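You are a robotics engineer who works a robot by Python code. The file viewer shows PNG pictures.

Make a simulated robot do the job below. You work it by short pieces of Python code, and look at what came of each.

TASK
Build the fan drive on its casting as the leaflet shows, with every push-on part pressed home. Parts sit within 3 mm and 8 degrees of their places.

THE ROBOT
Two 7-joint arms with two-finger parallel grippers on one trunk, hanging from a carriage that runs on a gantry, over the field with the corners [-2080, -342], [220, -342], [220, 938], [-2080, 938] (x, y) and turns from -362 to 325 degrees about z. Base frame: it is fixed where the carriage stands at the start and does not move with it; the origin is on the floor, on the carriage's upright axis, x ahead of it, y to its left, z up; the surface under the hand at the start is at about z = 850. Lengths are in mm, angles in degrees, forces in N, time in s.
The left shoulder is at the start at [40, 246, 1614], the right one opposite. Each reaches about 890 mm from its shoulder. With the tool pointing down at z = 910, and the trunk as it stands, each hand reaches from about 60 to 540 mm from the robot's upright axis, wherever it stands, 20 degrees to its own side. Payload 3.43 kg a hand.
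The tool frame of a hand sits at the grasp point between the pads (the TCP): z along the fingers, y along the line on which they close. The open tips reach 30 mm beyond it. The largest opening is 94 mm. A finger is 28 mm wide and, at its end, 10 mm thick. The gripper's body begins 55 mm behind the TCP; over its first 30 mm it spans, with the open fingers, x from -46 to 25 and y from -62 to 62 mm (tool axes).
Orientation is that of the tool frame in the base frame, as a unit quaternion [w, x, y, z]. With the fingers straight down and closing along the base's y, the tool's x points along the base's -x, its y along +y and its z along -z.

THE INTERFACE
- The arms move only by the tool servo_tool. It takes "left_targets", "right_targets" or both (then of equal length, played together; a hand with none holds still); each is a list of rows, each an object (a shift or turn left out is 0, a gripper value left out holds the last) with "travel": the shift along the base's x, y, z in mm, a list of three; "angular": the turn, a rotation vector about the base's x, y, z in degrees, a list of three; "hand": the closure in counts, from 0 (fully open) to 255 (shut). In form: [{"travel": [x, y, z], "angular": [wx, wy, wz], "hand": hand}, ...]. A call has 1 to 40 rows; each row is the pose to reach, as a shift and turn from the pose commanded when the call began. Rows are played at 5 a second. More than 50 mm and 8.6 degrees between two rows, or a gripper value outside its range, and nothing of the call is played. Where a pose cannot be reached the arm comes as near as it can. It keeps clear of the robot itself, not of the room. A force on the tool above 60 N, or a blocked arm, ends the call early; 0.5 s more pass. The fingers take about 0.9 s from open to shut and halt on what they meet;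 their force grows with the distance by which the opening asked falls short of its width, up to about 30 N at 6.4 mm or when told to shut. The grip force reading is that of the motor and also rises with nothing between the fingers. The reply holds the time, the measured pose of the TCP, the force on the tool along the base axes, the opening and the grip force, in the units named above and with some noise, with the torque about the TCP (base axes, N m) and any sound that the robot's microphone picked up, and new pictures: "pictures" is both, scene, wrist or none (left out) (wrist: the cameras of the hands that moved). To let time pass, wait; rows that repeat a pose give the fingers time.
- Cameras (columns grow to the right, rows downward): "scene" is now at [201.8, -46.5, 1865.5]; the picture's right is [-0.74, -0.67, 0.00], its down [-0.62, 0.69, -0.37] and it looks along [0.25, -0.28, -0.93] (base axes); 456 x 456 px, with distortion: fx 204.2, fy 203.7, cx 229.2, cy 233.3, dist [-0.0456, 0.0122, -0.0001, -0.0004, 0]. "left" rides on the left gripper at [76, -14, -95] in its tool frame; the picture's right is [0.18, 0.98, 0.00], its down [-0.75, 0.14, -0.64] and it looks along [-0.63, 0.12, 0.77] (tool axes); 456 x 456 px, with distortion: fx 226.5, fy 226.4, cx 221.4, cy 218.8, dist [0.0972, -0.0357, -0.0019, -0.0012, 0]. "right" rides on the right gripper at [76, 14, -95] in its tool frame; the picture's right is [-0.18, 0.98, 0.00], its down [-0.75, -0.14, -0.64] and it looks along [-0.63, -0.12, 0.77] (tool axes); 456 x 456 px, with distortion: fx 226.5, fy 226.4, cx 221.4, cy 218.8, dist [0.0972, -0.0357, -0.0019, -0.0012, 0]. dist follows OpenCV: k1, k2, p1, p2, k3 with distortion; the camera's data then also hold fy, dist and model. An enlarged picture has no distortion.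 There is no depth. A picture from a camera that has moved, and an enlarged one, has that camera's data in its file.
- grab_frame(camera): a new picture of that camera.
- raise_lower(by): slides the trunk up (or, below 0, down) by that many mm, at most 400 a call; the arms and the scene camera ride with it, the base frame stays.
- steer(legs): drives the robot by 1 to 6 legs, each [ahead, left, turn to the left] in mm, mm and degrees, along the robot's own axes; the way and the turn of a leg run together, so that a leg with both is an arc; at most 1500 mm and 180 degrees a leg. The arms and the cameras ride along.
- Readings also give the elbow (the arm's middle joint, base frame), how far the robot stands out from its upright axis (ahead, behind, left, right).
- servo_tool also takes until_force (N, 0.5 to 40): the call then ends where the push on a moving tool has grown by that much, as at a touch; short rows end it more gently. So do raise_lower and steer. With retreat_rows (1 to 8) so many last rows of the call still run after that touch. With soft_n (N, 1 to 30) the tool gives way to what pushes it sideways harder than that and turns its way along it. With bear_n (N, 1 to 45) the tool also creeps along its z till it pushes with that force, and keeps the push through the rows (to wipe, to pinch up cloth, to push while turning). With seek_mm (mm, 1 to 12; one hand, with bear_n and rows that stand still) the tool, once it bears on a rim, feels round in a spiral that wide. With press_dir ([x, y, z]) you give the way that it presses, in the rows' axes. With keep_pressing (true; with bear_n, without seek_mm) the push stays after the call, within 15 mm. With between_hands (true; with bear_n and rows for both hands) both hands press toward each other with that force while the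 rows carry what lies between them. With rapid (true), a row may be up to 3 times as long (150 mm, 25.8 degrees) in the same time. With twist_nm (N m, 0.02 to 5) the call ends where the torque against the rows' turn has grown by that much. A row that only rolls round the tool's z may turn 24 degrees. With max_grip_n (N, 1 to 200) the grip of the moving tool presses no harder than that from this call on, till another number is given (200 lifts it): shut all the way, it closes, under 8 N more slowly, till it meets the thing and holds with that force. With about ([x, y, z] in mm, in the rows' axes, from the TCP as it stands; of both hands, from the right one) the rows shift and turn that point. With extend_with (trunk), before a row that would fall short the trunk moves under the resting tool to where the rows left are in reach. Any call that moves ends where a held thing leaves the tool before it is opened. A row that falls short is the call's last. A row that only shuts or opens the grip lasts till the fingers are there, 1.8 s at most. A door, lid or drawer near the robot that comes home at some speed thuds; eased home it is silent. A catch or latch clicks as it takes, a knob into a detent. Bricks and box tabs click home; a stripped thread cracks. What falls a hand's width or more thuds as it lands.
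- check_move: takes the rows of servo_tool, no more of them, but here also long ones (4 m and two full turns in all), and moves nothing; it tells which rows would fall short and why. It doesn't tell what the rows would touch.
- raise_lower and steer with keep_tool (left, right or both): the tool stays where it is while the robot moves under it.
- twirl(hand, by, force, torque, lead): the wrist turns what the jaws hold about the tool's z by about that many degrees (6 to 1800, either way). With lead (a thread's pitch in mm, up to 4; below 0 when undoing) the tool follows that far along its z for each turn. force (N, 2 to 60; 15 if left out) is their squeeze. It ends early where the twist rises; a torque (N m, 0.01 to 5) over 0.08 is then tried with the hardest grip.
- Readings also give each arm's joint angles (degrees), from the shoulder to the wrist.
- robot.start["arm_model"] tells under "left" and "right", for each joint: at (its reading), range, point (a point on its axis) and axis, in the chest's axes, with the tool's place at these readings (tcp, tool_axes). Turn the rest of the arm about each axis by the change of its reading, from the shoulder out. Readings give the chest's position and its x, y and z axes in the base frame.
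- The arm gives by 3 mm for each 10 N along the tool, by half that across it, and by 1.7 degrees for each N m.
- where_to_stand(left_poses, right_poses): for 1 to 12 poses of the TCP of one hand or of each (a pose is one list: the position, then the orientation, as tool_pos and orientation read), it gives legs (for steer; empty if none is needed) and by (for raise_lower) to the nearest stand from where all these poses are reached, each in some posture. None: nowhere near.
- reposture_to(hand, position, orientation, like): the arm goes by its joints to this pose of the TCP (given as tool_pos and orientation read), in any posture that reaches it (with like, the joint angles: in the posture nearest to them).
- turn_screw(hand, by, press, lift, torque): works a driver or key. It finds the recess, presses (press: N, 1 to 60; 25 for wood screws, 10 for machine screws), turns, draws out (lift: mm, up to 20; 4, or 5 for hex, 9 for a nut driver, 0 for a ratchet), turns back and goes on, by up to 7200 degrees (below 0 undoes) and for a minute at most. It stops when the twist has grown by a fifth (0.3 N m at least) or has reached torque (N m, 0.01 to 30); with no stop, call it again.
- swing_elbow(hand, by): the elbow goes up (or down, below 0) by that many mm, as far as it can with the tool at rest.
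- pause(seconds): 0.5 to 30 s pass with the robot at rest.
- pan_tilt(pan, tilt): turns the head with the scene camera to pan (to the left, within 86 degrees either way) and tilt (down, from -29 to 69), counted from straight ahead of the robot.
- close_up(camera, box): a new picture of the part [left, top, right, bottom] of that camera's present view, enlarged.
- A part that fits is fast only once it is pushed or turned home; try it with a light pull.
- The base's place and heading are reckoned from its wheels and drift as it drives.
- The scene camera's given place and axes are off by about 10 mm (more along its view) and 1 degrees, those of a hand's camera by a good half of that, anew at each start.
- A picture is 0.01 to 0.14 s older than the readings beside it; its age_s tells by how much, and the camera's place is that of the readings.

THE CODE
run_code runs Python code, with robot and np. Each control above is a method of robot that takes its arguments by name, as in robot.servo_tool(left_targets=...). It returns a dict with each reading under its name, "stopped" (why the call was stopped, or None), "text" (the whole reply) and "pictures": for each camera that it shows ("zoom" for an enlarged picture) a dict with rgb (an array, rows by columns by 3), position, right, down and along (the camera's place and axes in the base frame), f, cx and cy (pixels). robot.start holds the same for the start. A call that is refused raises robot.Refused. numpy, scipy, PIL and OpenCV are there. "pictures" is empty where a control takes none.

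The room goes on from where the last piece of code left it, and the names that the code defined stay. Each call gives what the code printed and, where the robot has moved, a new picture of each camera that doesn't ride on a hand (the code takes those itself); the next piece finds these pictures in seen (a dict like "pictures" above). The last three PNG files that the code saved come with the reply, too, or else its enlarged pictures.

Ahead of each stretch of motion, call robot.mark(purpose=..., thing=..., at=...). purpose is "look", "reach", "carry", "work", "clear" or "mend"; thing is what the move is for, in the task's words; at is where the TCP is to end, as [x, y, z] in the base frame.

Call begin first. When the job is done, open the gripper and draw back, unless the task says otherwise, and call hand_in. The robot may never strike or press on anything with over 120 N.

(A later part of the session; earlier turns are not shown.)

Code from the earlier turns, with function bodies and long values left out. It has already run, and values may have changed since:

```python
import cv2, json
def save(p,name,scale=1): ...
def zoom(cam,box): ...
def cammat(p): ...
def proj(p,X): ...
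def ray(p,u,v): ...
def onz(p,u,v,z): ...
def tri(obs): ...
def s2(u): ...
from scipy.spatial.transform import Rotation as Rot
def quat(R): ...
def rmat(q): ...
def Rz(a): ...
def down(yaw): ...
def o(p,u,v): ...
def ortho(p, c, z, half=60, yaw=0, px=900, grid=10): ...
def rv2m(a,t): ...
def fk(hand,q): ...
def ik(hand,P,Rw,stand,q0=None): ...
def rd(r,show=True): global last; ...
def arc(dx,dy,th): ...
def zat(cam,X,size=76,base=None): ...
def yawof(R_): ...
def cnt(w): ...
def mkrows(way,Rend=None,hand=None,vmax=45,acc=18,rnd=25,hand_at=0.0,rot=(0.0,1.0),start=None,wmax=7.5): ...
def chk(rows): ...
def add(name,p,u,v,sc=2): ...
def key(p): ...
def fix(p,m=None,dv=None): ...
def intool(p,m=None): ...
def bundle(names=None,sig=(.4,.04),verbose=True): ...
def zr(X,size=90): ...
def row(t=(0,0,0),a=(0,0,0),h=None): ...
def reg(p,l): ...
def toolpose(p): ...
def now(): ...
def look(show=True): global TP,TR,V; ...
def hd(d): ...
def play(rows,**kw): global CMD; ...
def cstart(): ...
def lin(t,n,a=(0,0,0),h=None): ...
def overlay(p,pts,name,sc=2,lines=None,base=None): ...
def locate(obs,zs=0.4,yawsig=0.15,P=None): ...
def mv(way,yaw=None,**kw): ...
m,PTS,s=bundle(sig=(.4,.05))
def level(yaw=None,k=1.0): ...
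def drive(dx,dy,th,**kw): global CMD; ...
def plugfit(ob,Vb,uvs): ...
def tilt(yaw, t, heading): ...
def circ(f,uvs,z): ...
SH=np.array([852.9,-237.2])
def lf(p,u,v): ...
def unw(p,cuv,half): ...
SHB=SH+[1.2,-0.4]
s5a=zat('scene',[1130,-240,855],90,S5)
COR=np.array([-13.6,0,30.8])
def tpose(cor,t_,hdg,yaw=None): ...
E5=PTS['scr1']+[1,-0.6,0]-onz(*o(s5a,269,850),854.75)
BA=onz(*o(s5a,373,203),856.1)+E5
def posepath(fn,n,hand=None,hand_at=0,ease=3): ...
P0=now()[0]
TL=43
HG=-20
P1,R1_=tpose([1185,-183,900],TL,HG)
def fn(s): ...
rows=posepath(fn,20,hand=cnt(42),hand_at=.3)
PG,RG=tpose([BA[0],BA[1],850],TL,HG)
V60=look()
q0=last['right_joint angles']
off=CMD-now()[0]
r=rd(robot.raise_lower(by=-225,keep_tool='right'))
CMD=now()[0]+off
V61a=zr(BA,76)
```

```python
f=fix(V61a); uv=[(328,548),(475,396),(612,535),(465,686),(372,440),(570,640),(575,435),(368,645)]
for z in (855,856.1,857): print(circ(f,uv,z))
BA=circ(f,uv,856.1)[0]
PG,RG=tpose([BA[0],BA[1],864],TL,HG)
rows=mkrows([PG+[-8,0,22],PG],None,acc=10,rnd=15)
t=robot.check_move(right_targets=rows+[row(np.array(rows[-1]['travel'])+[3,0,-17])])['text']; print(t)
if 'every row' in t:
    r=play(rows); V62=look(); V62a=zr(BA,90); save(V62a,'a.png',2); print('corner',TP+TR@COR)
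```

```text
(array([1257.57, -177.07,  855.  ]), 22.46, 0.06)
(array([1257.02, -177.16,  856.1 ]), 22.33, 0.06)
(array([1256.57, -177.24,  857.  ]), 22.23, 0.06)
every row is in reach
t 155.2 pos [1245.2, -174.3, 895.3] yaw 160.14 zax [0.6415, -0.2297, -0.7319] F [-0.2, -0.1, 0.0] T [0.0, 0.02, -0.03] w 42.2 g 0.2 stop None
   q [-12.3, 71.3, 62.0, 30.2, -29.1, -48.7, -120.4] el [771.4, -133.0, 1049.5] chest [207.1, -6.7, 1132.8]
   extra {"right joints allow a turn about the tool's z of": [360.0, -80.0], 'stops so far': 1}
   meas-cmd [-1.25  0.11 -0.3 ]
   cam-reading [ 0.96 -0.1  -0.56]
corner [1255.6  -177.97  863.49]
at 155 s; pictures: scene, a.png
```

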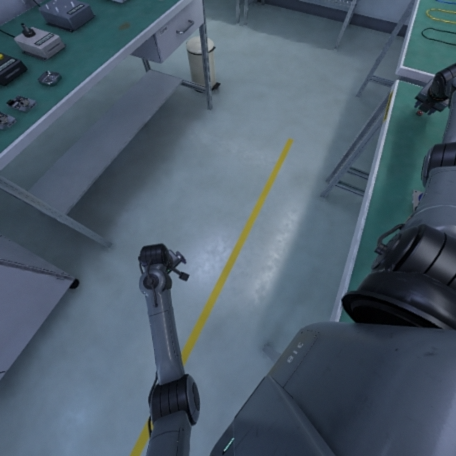

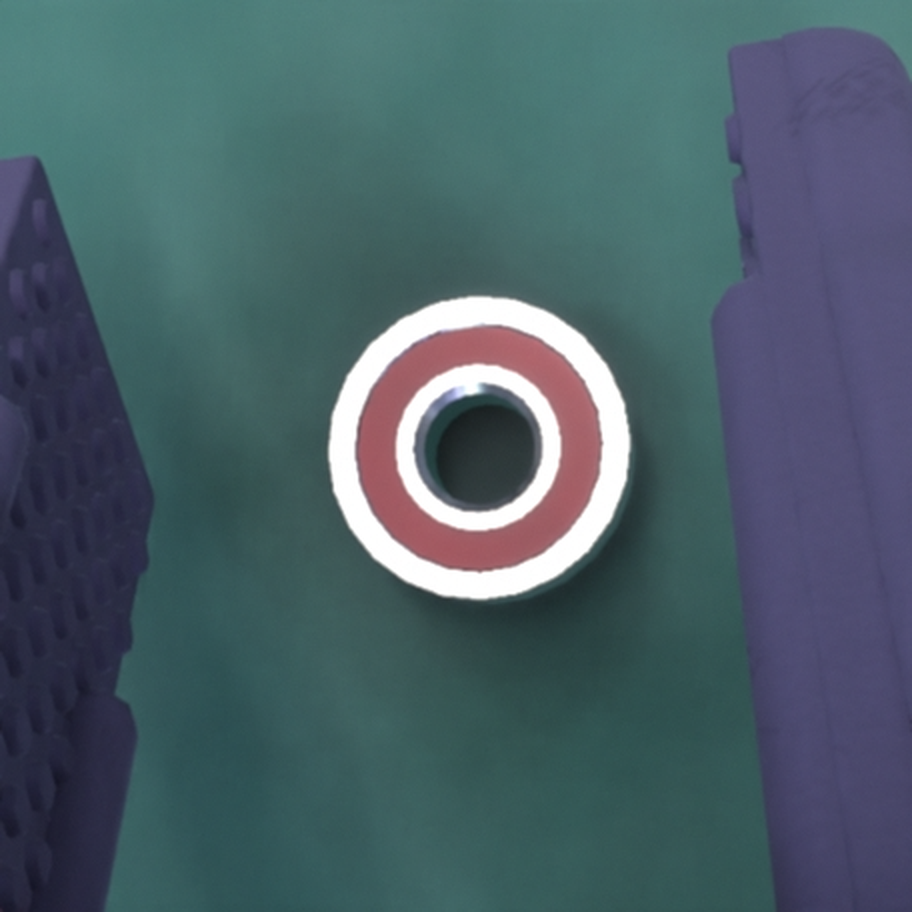

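```python
f=fix(V62a); uv=[(328,452),(482,295),(631,443),(477,600),(372,342),(585,553),(585,340),(372,553)]
c=circ(f,uv,856.1); print(c); e=c[0]-(TP+TR@COR); print(e)
assert np.linalg.norm(e[:2])<5
rows=[row((e[0]*.6,e[1]*.6,-3)),row((e[0],e[1],-7)),row((e[0],e[1],-9.5))]+[row((e[0],e[1],-9.5-0.9*i)) for i in range(1,13)]
r=play(rows,until_force=2.5); V63=look(); V63a=zr(BA,90); save(V63a,'a.png',2); print('corner',TP+TR@COR)
```

```text
(array([1256.67, -178.85,  856.1 ]), 22.18, 0.08)
[ 1.07 -0.88 -7.39]
t 157.6 pos [1248.6, -175.4, 881.3] yaw 160.14 zax [0.6415, -0.2297, -0.7319] F [-0.2, -0.7, 0.3] T [-0.03, -0.01, 0.02] w 42.2 g 0.4 stop stopped in row 9 (right hand): the force on the tool changed by as much as was asked; the commanded pose now lies on the row's line, as far along as the tool got
   q [-8.1, 72.2, 57.4, 25.6, -26.8, -45.8, -122.3] el [776.4, -123.8, 1054.3] chest [207.0, -6.8, 1132.7]
   extra {"right joints allow a turn about the tool's z of": [360.0, -70.0], 'stops so far': 1, 'stopped in row 9 (right hand)': "the force on the tool changed by as much as was asked; the commanded pose now lies on the row's line, as far along as the tool got"}
   meas-cmd [ 1.08 -0.11  0.  ]
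   cam-reading [ 1.21 -2.37  0.04]
corner [1259.   -179.07  849.49]
at 158 s; pictures: scene, a.png
```

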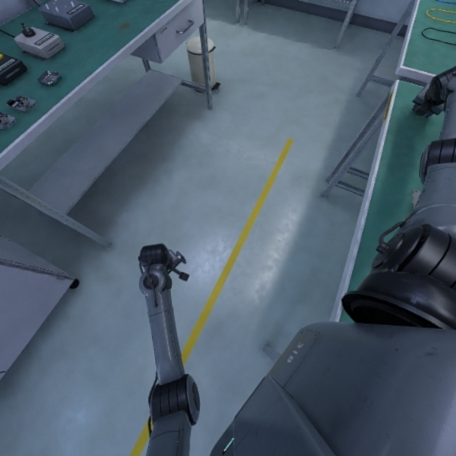

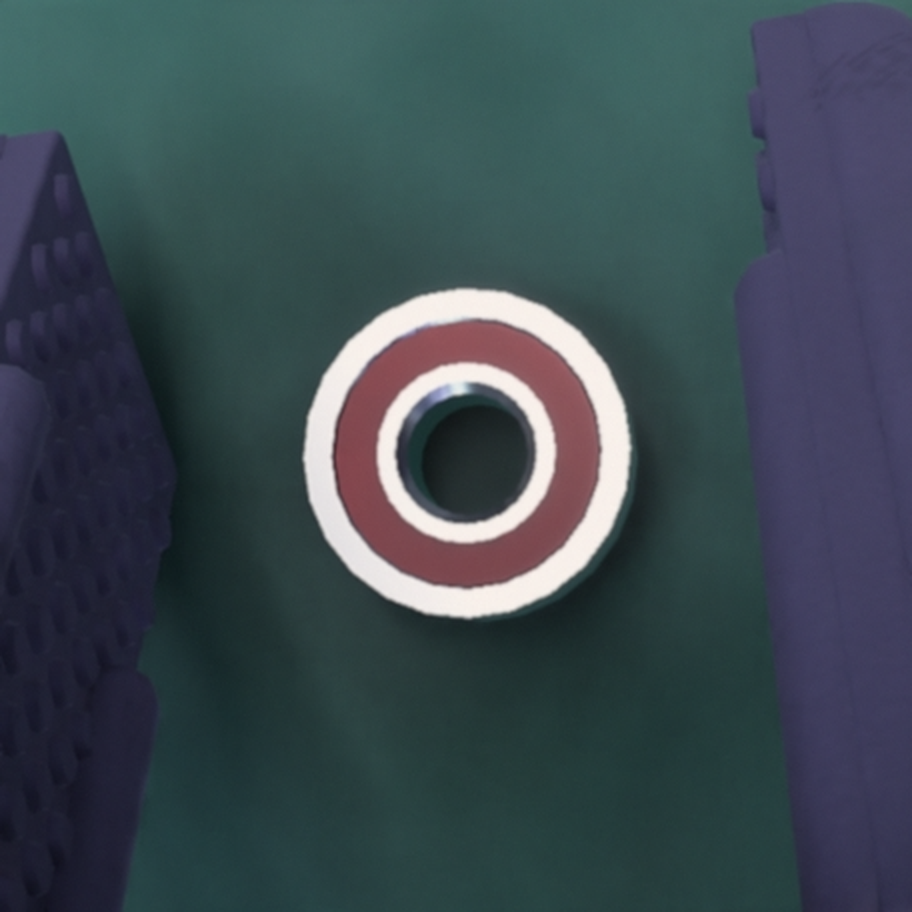

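```python
f=fix(V63a); uv=[(304,460),(468,288),(632,447),(468,618)]
c=circ(f,uv,856.1); e=c[0]-(TP+TR@COR); print(c,e)
assert np.linalg.norm(e[:2])<2.2
r=play([row(h=255)],max_grip_n=22); V64=look(); V64a=zr(BA,90); save(V64a,'a.png',2)
S6=robot.grab_frame(camera='scene')['pictures']['scene']; save(zat('scene',BA+[10,0,15],40,S6),'b.png',2)
```

```text
(array([1256.71, -177.9 ,  856.1 ]), 22.13, 0.01) [-2.29  1.18  6.61]
Traceback (most recent call last):
  File "code103", line 4, in <module>
    assert np.linalg.norm(e[:2])<2.2
           ^^^^^^^^^^^^^^^^^^^^^^^^^
AssertionError
at 158 s; pictures: none, as the robot has not moved
```

```python
d=np.array([-2.0,1.0,0.4])
r=play([row(d*[.5,.5,1]),row(d),row(d,h=255)],max_grip_n=22); V64=look(); V64a=zr(BA,90); save(V64a,'a.png',2); print('corner',TP+TR@COR)
S6=robot.grab_frame(camera='scene')['pictures']['scene']; save(zat('scene',BA+[10,0,15],40,S6),'b.png',2)
```

```text
t 159.6 pos [1246.6, -173.0, 882.6] yaw 160.10 zax [0.6411, -0.2315, -0.7317] F [0.5, 1.1, 0.1] T [0.02, -0.01, 0.05] w 20.9 g 17.8 stop None
   q [-10.6, 71.2, 59.2, 28.2, -27.8, -46.8, -120.6] el [769.5, -130.6, 1049.5] chest [206.9, -6.8, 1132.7]
   extra {"right joints allow a turn about the tool's z of": [360.0, -80.0], 'stops so far': 1}
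   meas-cmd [1.08 1.29 0.9 ]
   cam-reading [-0.44 -2.06 -1.57]
corner [1256.99 -176.74  850.79]
at 160 s; pictures: scene, a.png, b.png
```

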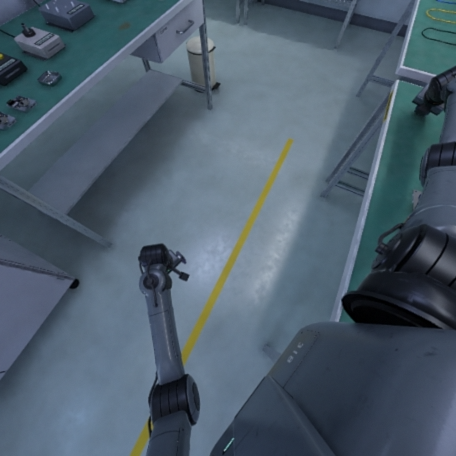

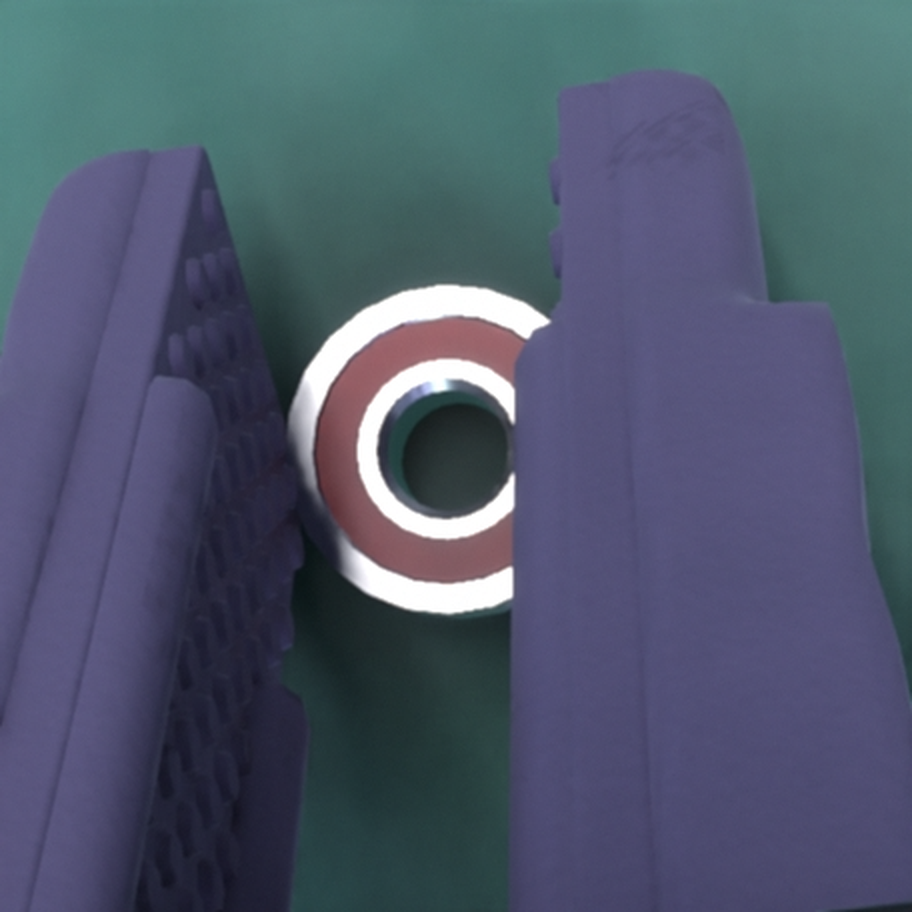

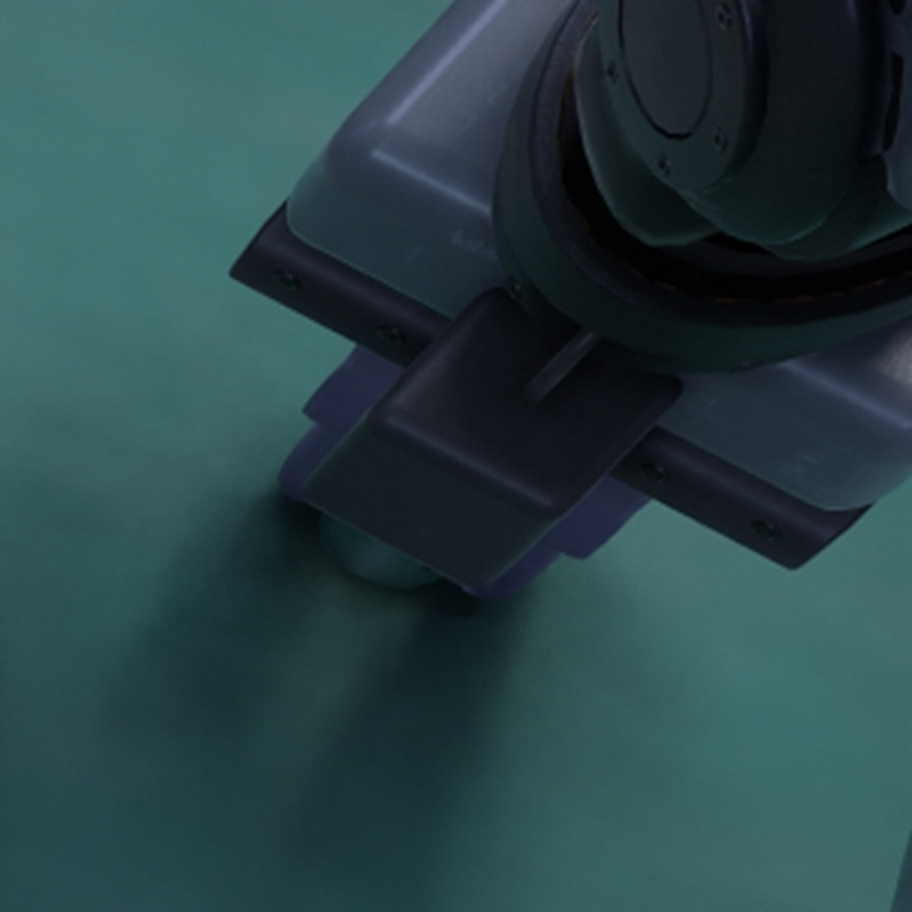

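```python
f=fix(V64a); c=circ(f,[(286,450),(450,285),(447,614),(550,320),(333,335),(332,565),(510,601)],856.1); print(c,circ(f,[(356,450),(447,359),(446,540),(510,385),(510,512)],856.1))
B2T=TR.T@(c[0]-TP); UPT=TR.T@np.array([0,0,1.]); print(B2T,UPT)
PS,RS=tpose([SHB[0],SHB[1],888],TL,-40)
robot.mark(purpose='carry',thing='second bearing',at=[float(x) for x in PS])
P1,_=tpose([1185,-183,903],TL,HG)
rows=mkrows([TP+[-3,0,30],P1],None,acc=8,rnd=18); t=chk(rows)
if 'every row' in t:
    r=play(rows)
    if r['right_width']>19 and r['stopped'] is None:
        off=CMD-now()[0]
        r=rd(robot.raise_lower(by=225,keep_tool='right')); CMD=now()[0]+off
    V65=look(); V65a=zr(TP+TR@B2T,90); save(V65a,'a.png',2)
```

```text
(array([1257.54, -176.83,  856.1 ]), 22.23, 0.04) (array([1257.58, -176.7 ,  856.1 ]), 12.26, 0.0)
[-9.58 -0.11 27.29] [ 0.68 -0.   -0.73]
7 rows: every row is in reach
t 161.3 pos [1173.3, -178.8, 935.1] yaw 160.10 zax [0.6411, -0.2315, -0.7317] F [1.1, -0.4, 0.3] T [0.0, -0.01, 0.01] w 21.2 g 17.6 stop None
   q [-24.3, 56.3, 83.7, 64.2, -46.5, -67.3, -109.9] el [724.5, -180.2, 985.5] chest [206.8, -6.8, 1132.8]
   extra {"right joints allow a turn about the tool's z of": [360.0, -100.0], 'stops so far': 1}
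   meas-cmd [-0.22  1.71  1.2 ]
t 165.1 pos [1173.0, -179.3, 933.8] yaw 160.10 zax [0.6411, -0.2315, -0.7317] F [-1.2, -1.2, -0.6] T [0.02, 0.0, 0.0] w 21.2 g 17.9 stop None
   q [-20.9, 51.1, 53.6, 43.5, -18.7, -39.8, -113.2] el [706.7, -166.5, 1172.7] chest [206.1, -6.8, 1360.5]
   extra {'stops so far': 1}
   cam-reading [ 0.46 -1.32  0.25]
at 165 s; pictures: scene, a.png
```

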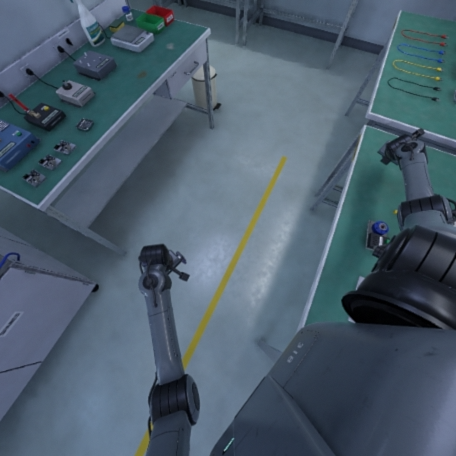

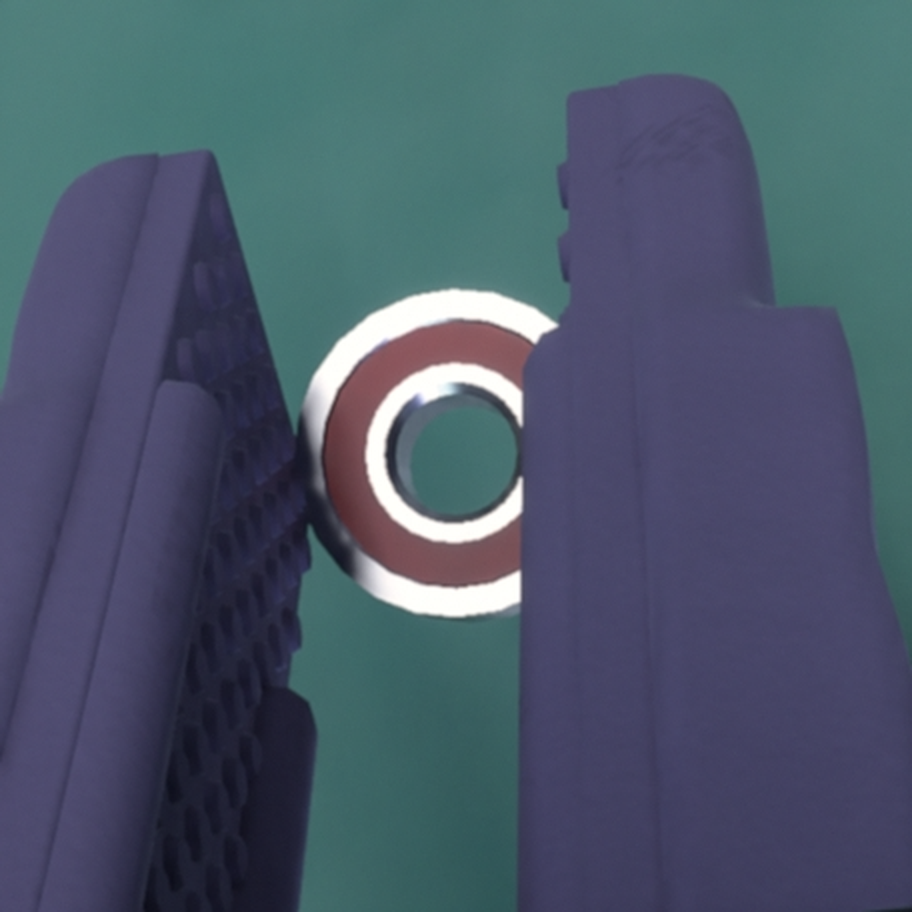

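```python
SHB=SH+[0.8,-0.8]
RS=Rz(-20)@TR; PS=np.r_[SHB,912]-RS@B2T
rows=mkrows([PS+[60,10,8],PS],RS,acc=10,vmax=40,rnd=25,rot=(0,.9)); t=chk(rows)
print(robot.check_move(right_targets=rows+[dict(rows[-1],travel=[rows[-1]['travel'][0],rows[-1]['travel'][1],rows[-1]['travel'][2]-25])])['text'])
if 'every row' in t:
    r=play(rows); V66=look(); V66a=zr(TP+TR@B2T,80); V66b=zr([845,-238,880],190); save(V66a,'a.png',2); save(V66b,'b.png',2)
```

```text
12 rows: every row is in reach
every row is in reach
t 168.0 pos [845.1, -229.8, 937.8] yaw 139.96 zax [0.5225, -0.4365, -0.7324] F [-0.9, 0.6, -0.9] T [0.01, 0.04, -0.03] w 21.1 g 17.8 stop None
   q [-55.3, 4.4, 54.8, 117.1, -6.1, -70.5, -93.5] el [430.5, -306.0, 1152.0] chest [206.4, -6.1, 1359.0]
   extra {"right joints allow a turn about the tool's z of": [360.0, -110.0], 'stops so far': 1}
   meas-cmd [0.15 2.57 0.5 ]
   cam-reading [-2.27 -1.4   0.68]
at 168 s; pictures: scene, a.png, b.png
```

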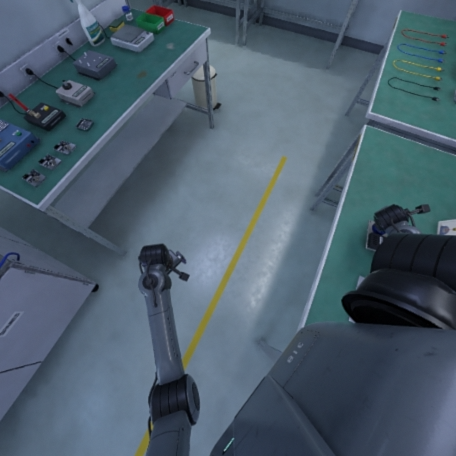

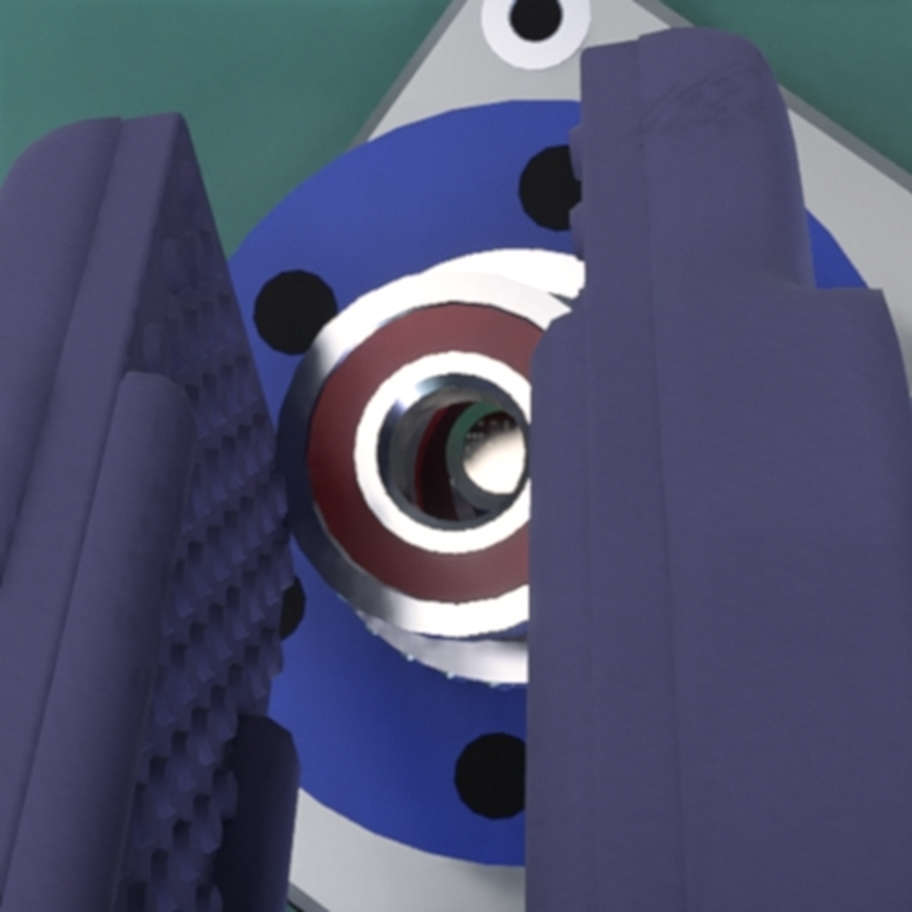

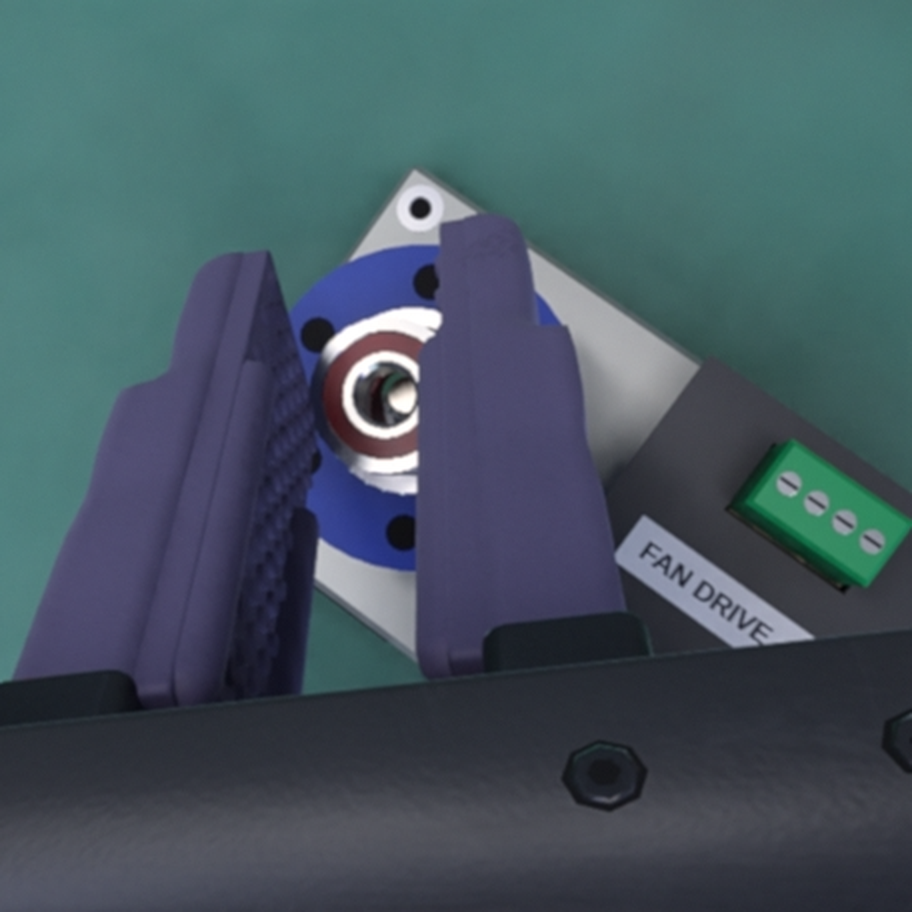

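```python
dv=locate([('scr2',V66a,536,16),('CV4',V66b,710,356),('L4',V66b,643,515),('shaft',V66a,503,455)],zs=1.5,yawsig=1.5)
f=fix(V66a,None,dv); zb=(TP+dv[:3]+TR@B2T)[2]
c=circ(f,[(353,452),(455,351),(455,553),(530,383),(528,520)],zb); tip=onz(*o(f,503,455),896); e=tip-c[0]; print(c,tip,e)
assert np.linalg.norm(e[:2])<4
d=np.r_[e[:2],905.0-zb]
r=play([row(d*[.7,.7,.15]),row(d*[1,1,.5]),row(d*[1,1,.8]),row(d)],until_force=2.5); V67=look(); V67a=zr(TP+TR@B2T,80); save(V67a,'a.png',2)
```

```text
view shift [-1.84  1.83 -1.38  0.06] -> tool [ 843.26 -227.97  936.42] res [ 0.8  1.4  0.8 -1.1  0.1 -0.4 -1.  -0.6 -0.9  0. ]
(array([ 852.38, -235.26,  909.91]), 12.25, 0.03) [ 852.75 -237.24  896.  ] [  0.37  -1.98 -13.91]
t 169.0 pos [844.8, -233.5, 934.4] yaw 140.09 zax [0.5229, -0.4356, -0.7327] F [-0.2, 0.2, -0.1] T [-0.02, 0.01, 0.01] w 21.1 g 17.7 stop None
   q [-55.4, 4.6, 54.6, 116.2, -5.9, -69.6, -93.4] el [428.7, -309.7, 1154.5] chest [206.4, -6.2, 1359.1]
   extra {"right joints allow a turn about the tool's z of": [360.0, -110.0], 'stops so far': 1}
   meas-cmd [-0.52  0.84  2.01]
   cam-reading [-0.45 -1.16 -0.14]
at 169 s; pictures: scene, a.png
```

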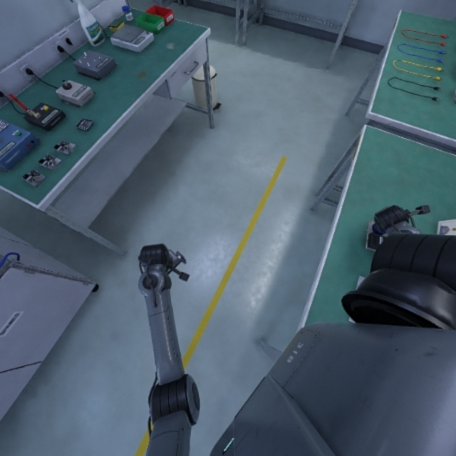

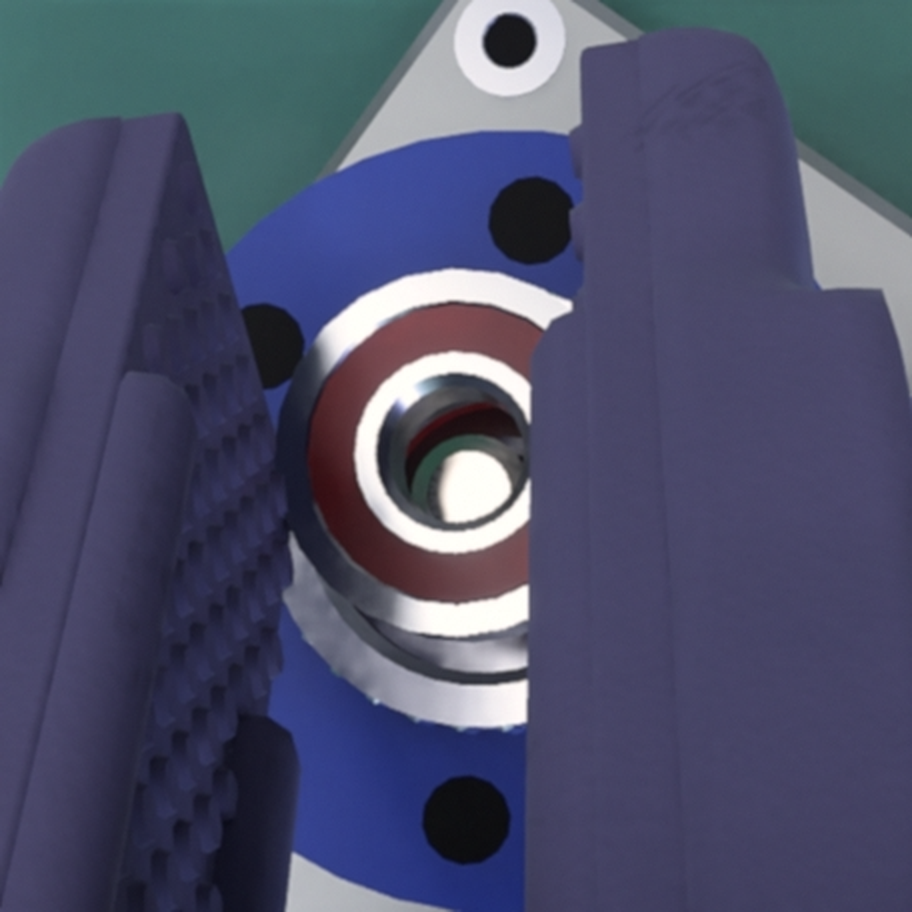

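```python
dv=locate([('scr2',V67a,509,40),('shaft',V67a,470,492),(np.r_[SH,879],V67a,499,519.5)],zs=1.5,yawsig=1.0)
f=fix(V67a,None,dv); zb=(TP+dv[:3]+TR@B2T)[2]
h=np.array([onz(*o(f,*uv),879) for uv in [(532,220),(466,819)]]); print(h.mean(0),np.linalg.norm(h[0]-h[1]))
c=circ(f,[(353,452),(455,351),(455,553),(530,383),(528,520)],zb); tip=onz(*o(f,470,492),896); e=tip-c[0]; print(c,tip,e)
assert np.linalg.norm(e[:2])<3
d=np.r_[e[:2]*.85,-1.0]
r=play([row(d*.5),row(d)]); V68=look(); V68a=zr(TP+TR@B2T,80); save(V68a,'a.png',2)
```

```text
view shift [-0.87  2.33 -1.25 -0.22] -> tool [ 843.93 -231.17  933.15] res [ 0.1  0.7 -1.6 -0.8  1.7  0.2 -0.8 -0.2]
[ 853.14 -237.1   879.  ] 42.66927478713616
(array([ 853.  , -238.49,  906.64]), 12.24, 0.03) [ 852.68 -237.27  896.  ] [ -0.32   1.22 -10.64]
t 169.6 pos [846.9, -231.5, 934.0] yaw 140.09 zax [0.5229, -0.4356, -0.7327] F [0.0, 0.3, 0.5] T [0.01, 0.0, 0.03] w 21.1 g 17.2 stop None
   q [-55.5, 5.0, 54.2, 116.1, -5.5, -69.7, -93.3] el [431.6, -308.9, 1154.7] chest [206.5, -6.1, 1359.1]
   extra {"right joints allow a turn about the tool's z of": [360.0, -110.0], 'stops so far': 1}
   meas-cmd [1.86 1.81 2.61]
   cam-reading [-1.23 -1.32 -1.15]
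at 170 s; pictures: scene, a.png
```

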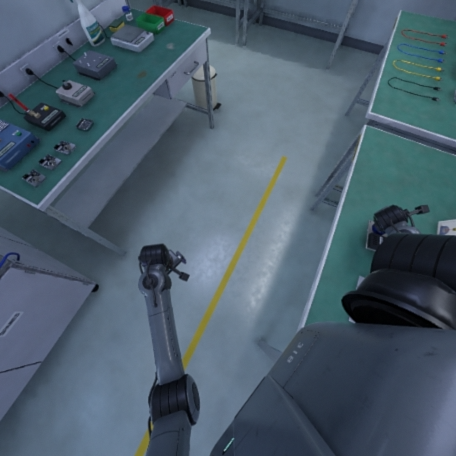

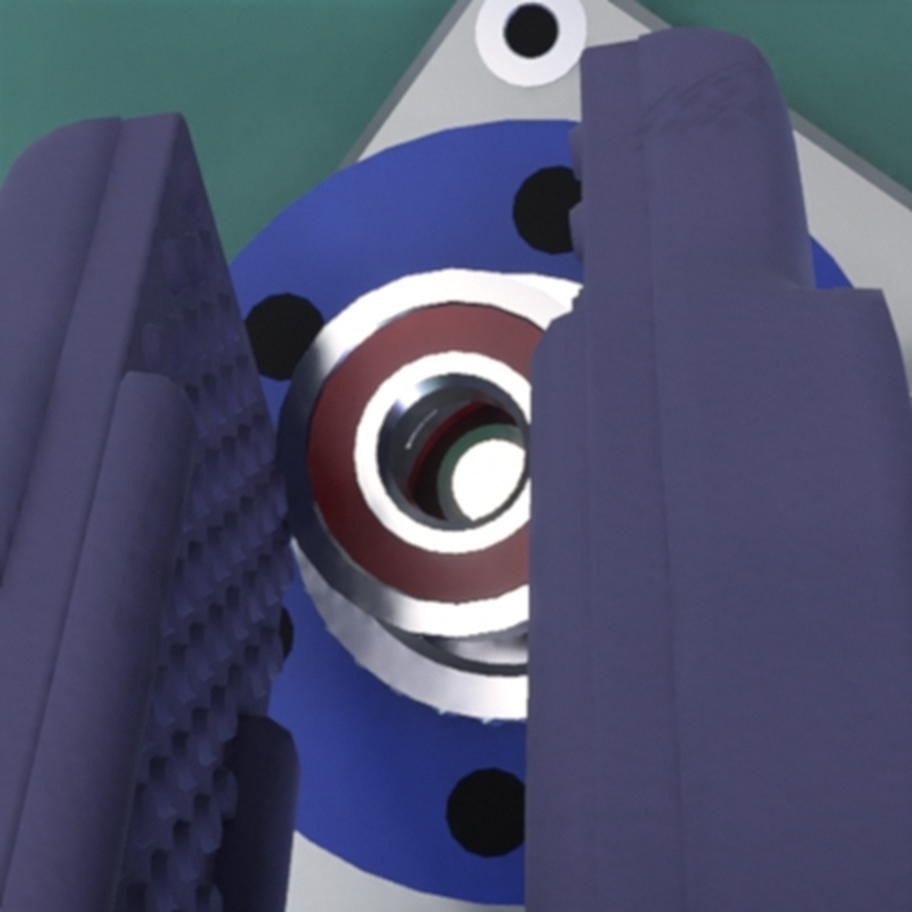

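```python
dv=locate([('scr2',V68a,531,30),('shaft',V68a,495,482),(np.r_[SH,879],V68a,523,511)],zs=1.5,yawsig=1.0)
f=fix(V68a,None,dv); zb=(TP+dv[:3]+TR@B2T)[2]
c=circ(f,[(353,452),(455,351),(455,553),(530,383),(528,520)],zb); tip=onz(*o(f,495,482),896); e=(tip-c[0])*.7; print(c,tip,e)
assert np.linalg.norm(e[:2])<2
rows=[row((e[0],e[1],-0.5-0.8*i)) for i in range(0,22)]
r=play(rows,until_force=3,soft_n=1.0); V69=look(); V69a=zr(TP+TR@B2T,80); save(V69a,'a.png',2); print('bearing top',TP+TR@B2T)
```

```text
view shift [-2.06  1.89 -1.54 -0.07] -> tool [ 844.84 -229.61  932.46] res [ 0.1  0.8 -1.3 -0.7  1.4  0.1 -1.  -0.1]
(array([ 853.93, -236.91,  905.94]), 12.24, 0.03) [ 852.71 -237.25  896.  ] [-0.85 -0.24 -6.96]
t 173.9 pos [845.0, -231.1, 920.0] yaw 140.09 zax [0.5229, -0.4356, -0.7327] F [-0.5, 0.0, -1.1] T [-0.02, -0.01, -0.01] w 21.1 g 17.5 stop stopped in row 20 (right hand): the force on the tool changed by as much as was asked; the commanded pose now lies on the row's line, as far along as the tool got
   q [-56.8, 6.4, 51.2, 114.4, -2.6, -68.4, -92.4] el [438.8, -313.1, 1154.8] chest [206.5, -6.2, 1359.1]
   extra {"right joints allow a turn about the tool's z of": [360.0, -110.0], 'stops so far': 1, 'stopped in row 20 (right hand)': "the force on the tool changed by as much as was asked; the commanded pose now lies on the row's line, as far along as the tool got"}
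   meas-cmd [0.81 2.45 0.  ]
   cam-reading [-1.12 -3.32  0.24]
bearing top [ 853.96 -238.4   893.48]
at 174 s; pictures: scene, a.png
```

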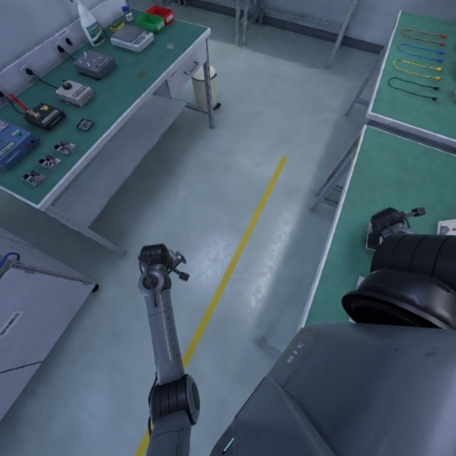

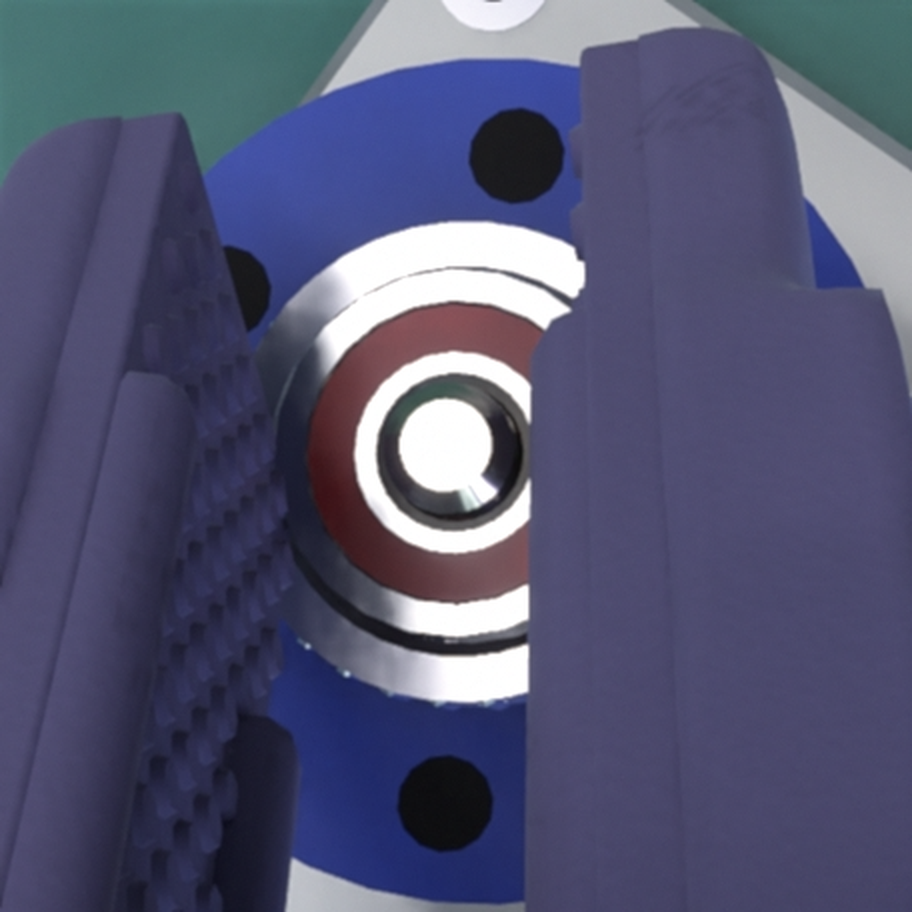

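```python
robot.mark(purpose='clear',thing='second bearing',at=[845,-231,926])
r=play([row((0,0,0.3)),row((0,0,0.3),h=cnt(34)),row((0,0,0.3)),row((0,0,2)),row((0,0,5))],max_grip_n=200); V70=look(); V70a=zr([853.5,-238.4,888],80); V70b=zr([845,-238,880],190); save(V70a,'a.png',2); save(V70b,'b.png',2)
S7=robot.grab_frame(camera='scene')['pictures']['scene']; save(zat('scene',[863,-238,885],40,S7),'c.png',2)
```

```text
t 175.5 pos [845.4, -230.6, 925.1] yaw 139.92 zax [0.5218, -0.4381, -0.732] F [-0.3, -0.4, 0.2] T [0.0, -0.04, 0.01] w 34.1 g 0.0 stop None
   q [-56.3, 6.0, 52.4, 115.0, -3.8, -68.9, -92.6] el [436.2, -315.2, 1158.0] chest [206.5, -6.1, 1359.1]
   extra {"right joints allow a turn about the tool's z of": [360.0, -110.0], 'stops so far': 1}
   meas-cmd [1.21 2.95 0.1 ]
   cam-reading [ 0.77 -1.92  0.26]
at 176 s; pictures: scene, a.png, b.png, c.png
```

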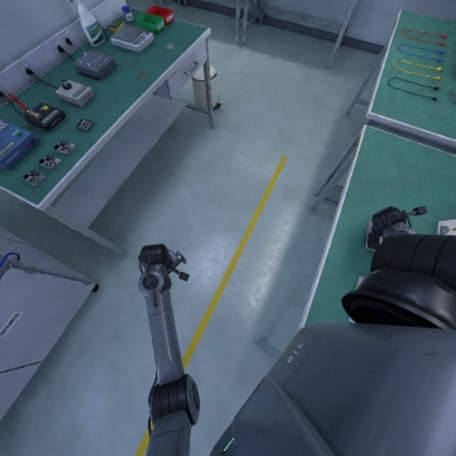

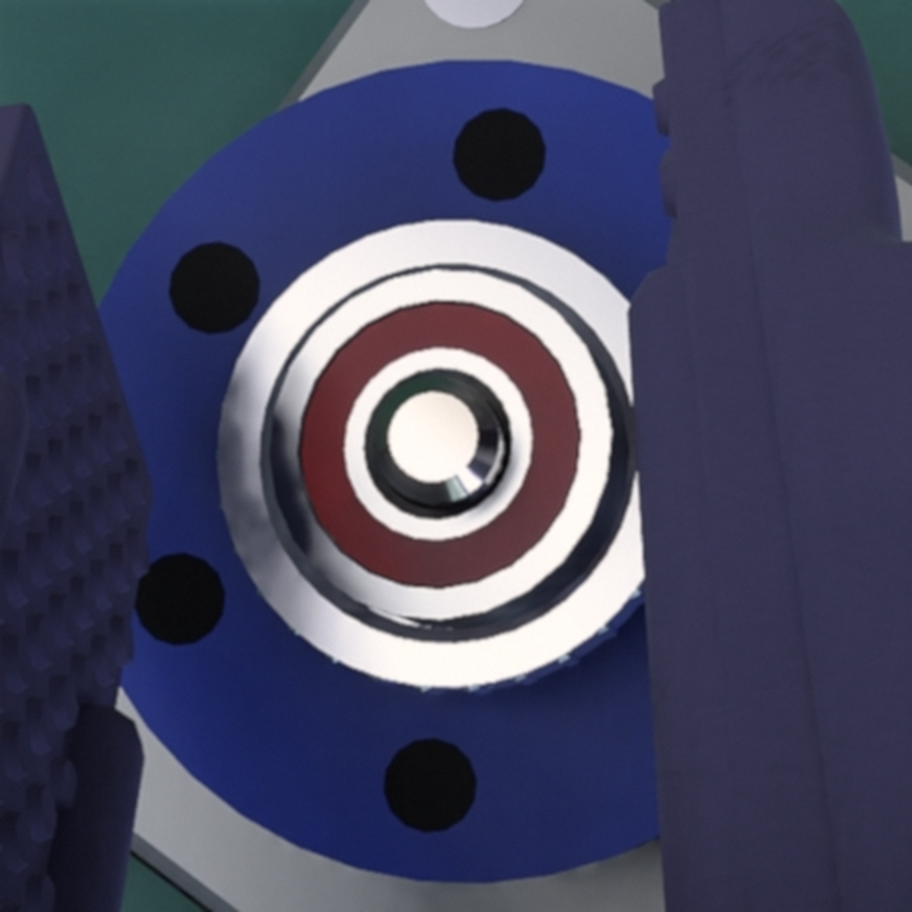

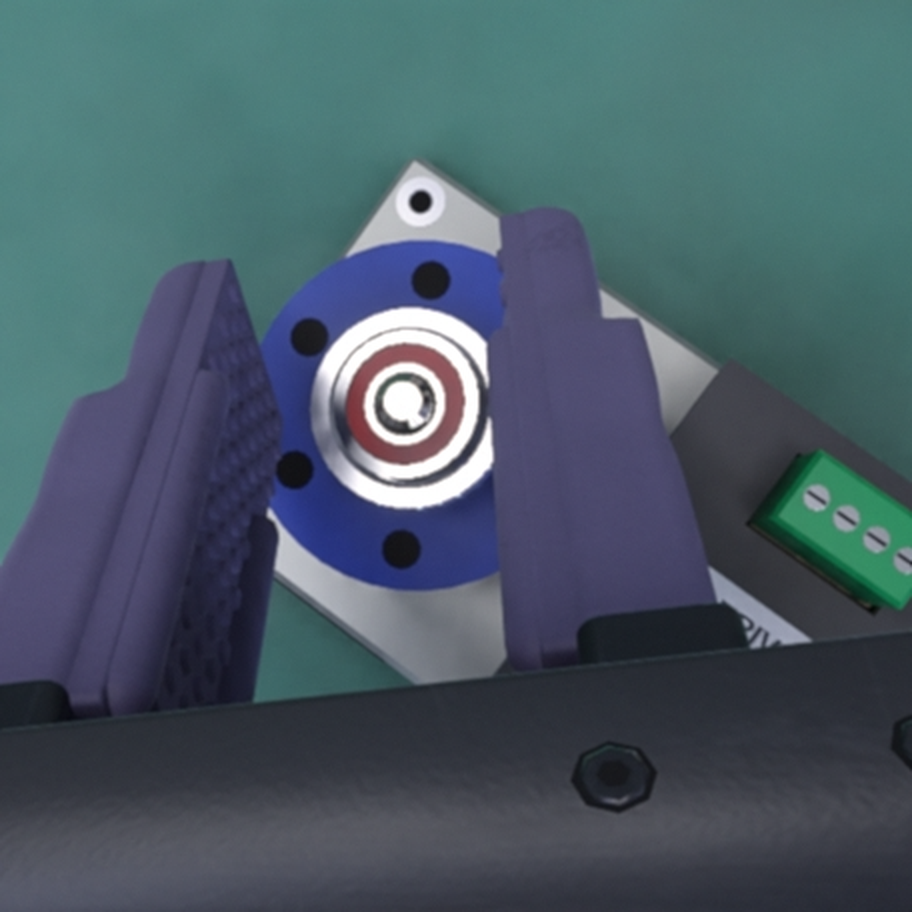

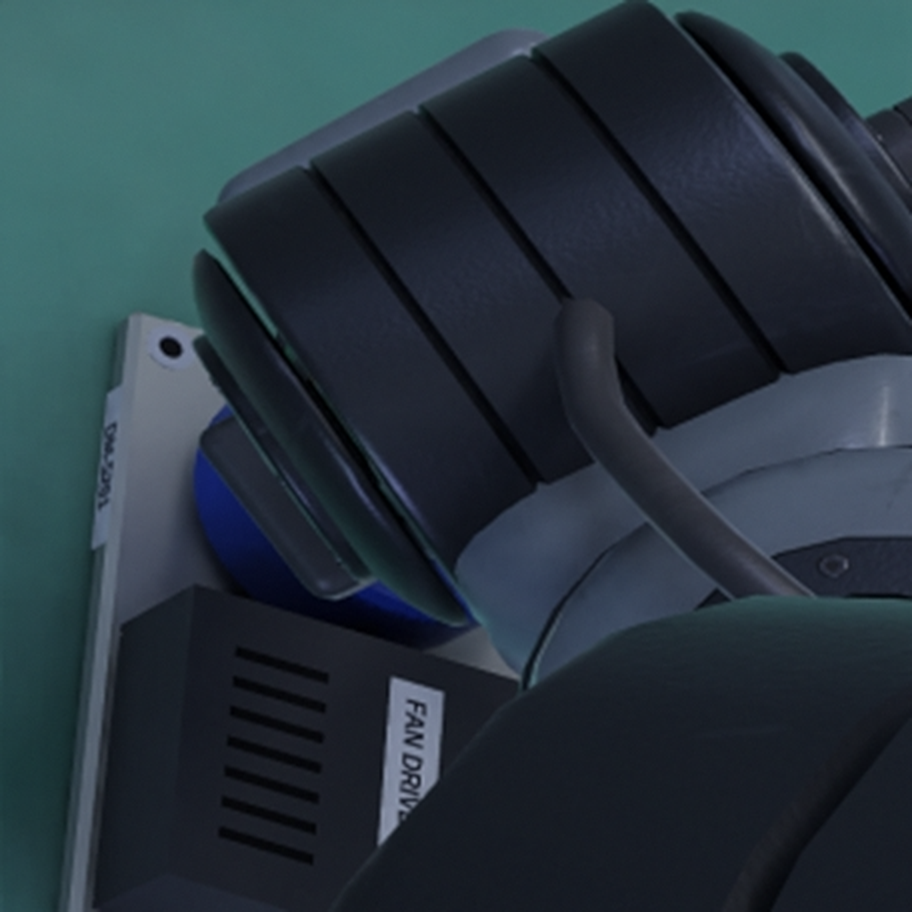

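```python
def edgecirc(f,c0,z,r0,dr=0.7,angs=None,ch=1,sign=1):
    angs=np.arange(0,360,6) if angs is None else angs; P=[]
    img=f['rgb'][...,ch].astype(np.float32); rs=np.linspace(r0-dr,r0+dr,57)
    for a_ in np.radians(angs):
        X=np.c_[c0[0]+rs*np.cos(a_),c0[1]+rs*np.sin(a_),np.full_like(rs,z)]; uv=proj(f,X).astype(np.float32)
        v=cv2.remap(img,uv[None,:,0],uv[None,:,1],cv2.INTER_CUBIC)[0]; g=np.convolve(np.gradient(v)*sign,np.ones(5)/5,'same'); i=np.argmax(g)
        if g[i]>3: P.append(X[i,:2])
    P=np.array(P)
    for _ in range(3):
        A=np.c_[2*P,np.ones(len(P))]; s=np.linalg.lstsq(A,(P**2).sum(1),rcond=None)[0]; c=s[:2]; r=np.sqrt(s[2]+c@c); e=np.abs(np.linalg.norm(P-c,axis=1)-r); P=P[e<max(.08,2*e.std())]
    return c,round(2*r,3),len(P)
dv=locate([('scr2',V70b,421,201),('CV4',V70b,730,361),('shaft',V70a,433,436),(np.r_[SH,879],V70a,464.5,469.5)],zs=1.5,yawsig=1.0)
f=fix(V70a,None,dv)
h=np.array([onz(*o(f,*uv),879) for uv in [(499,154),(430,785)]]); print('holes',h.mean(0),np.linalg.norm(h[0]-h[1]))
for z in (889,891,893):
    c0=onz(*o(f,439,444),z); print(z,edgecirc(f,c0,z,9.1,sign=1),edgecirc(f,c0,z,6.1,sign=-1))
f=fix(V63a); c0=onz(*o(f,467,453),856.1); print('on table',edgecirc(f,c0,856.1,9.1,sign=1),edgecirc(f,c0,856.1,6.1,sign=-1))
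f=fix(V69a); tp,tr=toolpose(V69a); zb=(tp+tr@B2T)[2]; c0=onz(*o(f,455,452),zb); print('held',zb,edgecirc(f,c0,zb,9.1,sign=1),edgecirc(f,c0,zb,6.1,sign=-1))
for z in (879,880,881):
    h=np.array([onz(*o(f,*uv),z) for uv in [(517,155),(446,803)]]); print(z,np.linalg.norm(h[0]-h[1]))
```

```text
view shift [-0.99  0.83 -0.45  0.73] -> tool [ 844.41 -229.77  924.65] res [ 1.1  1.1  0.  -1.  -1.5 -0.1  1.3  0.1 -0.3  0.7]
holes [ 853.07 -237.15  879.  ] 42.85278977930718
889 (array([ 853.61, -237.15]), np.float64(18.207), 22) (array([ 853.63, -237.17]), np.float64(12.124), 41)
891 (array([ 853.21, -237.16]), np.float64(17.967), 22) (array([ 853.23, -237.17]), np.float64(11.978), 45)
893 (array([ 852.81, -237.16]), np.float64(17.736), 27) (array([ 852.83, -237.17]), np.float64(11.842), 45)
on table (array([1256.77, -177.83]), np.float64(18.099), 57) (array([1256.77, -177.83]), np.float64(12.071), 60)
held 893.4834095486852 (array([ 854.1 , -238.39]), np.float64(18.21), 30) (array([ 854.09, -238.39]), np.float64(12.147), 47)
879 42.87149663239611
880 42.61569362160362
881 42.35989061081102
at 176 s; pictures: none, as the robot has not moved
```

```python
robot.mark(purpose='work',thing='second bearing',at=[845,-231,921])
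cor=TP+dv[:3]+TR@COR; e=SH-cor[:2]; print(cor,e)
rows=[row((e[0]*.7,e[1]*.7,0),h=cnt(14))]*3+[row((e[0]*.7,e[1]*.7,-1.2*i)) for i in range(1,12)]
r=play(rows,until_force=12); V71=look(); V71a=zr([853.5,-238.4,888],80); save(V71a,'a.png',2); print('corner',TP+TR@COR)
```

```text
[ 852.87 -236.85  892.84] [ 0.03 -0.35]
t 178.7 pos [844.3, -231.0, 922.9] yaw 140.02 zax [0.5224, -0.4377, -0.7318] F [-0.2, -0.2, 1.2] T [-0.01, 0.0, 0.02] w 13.9 g 0.1 stop stopped in row 11 (right hand): the force on the tool changed by as much as was asked; the commanded pose now lies on the row's line, as far along as the tool got
   q [-56.8, 6.3, 51.6, 114.7, -3.2, -68.6, -92.3] el [437.3, -313.6, 1159.7] chest [206.6, -6.2, 1359.0]
   extra {"right joints allow a turn about the tool's z of": [360.0, -110.0], 'stops so far': 1, 'stopped in row 11 (right hand)': "the force on the tool changed by as much as was asked; the commanded pose now lies on the row's line, as far along as the tool got"}
   meas-cmd [0.09 2.79 0.  ]
   cam-reading [ 1.06 -0.69 -0.74]
corner [ 852.76 -238.09  891.09]
at 179 s; pictures: scene, a.png
```

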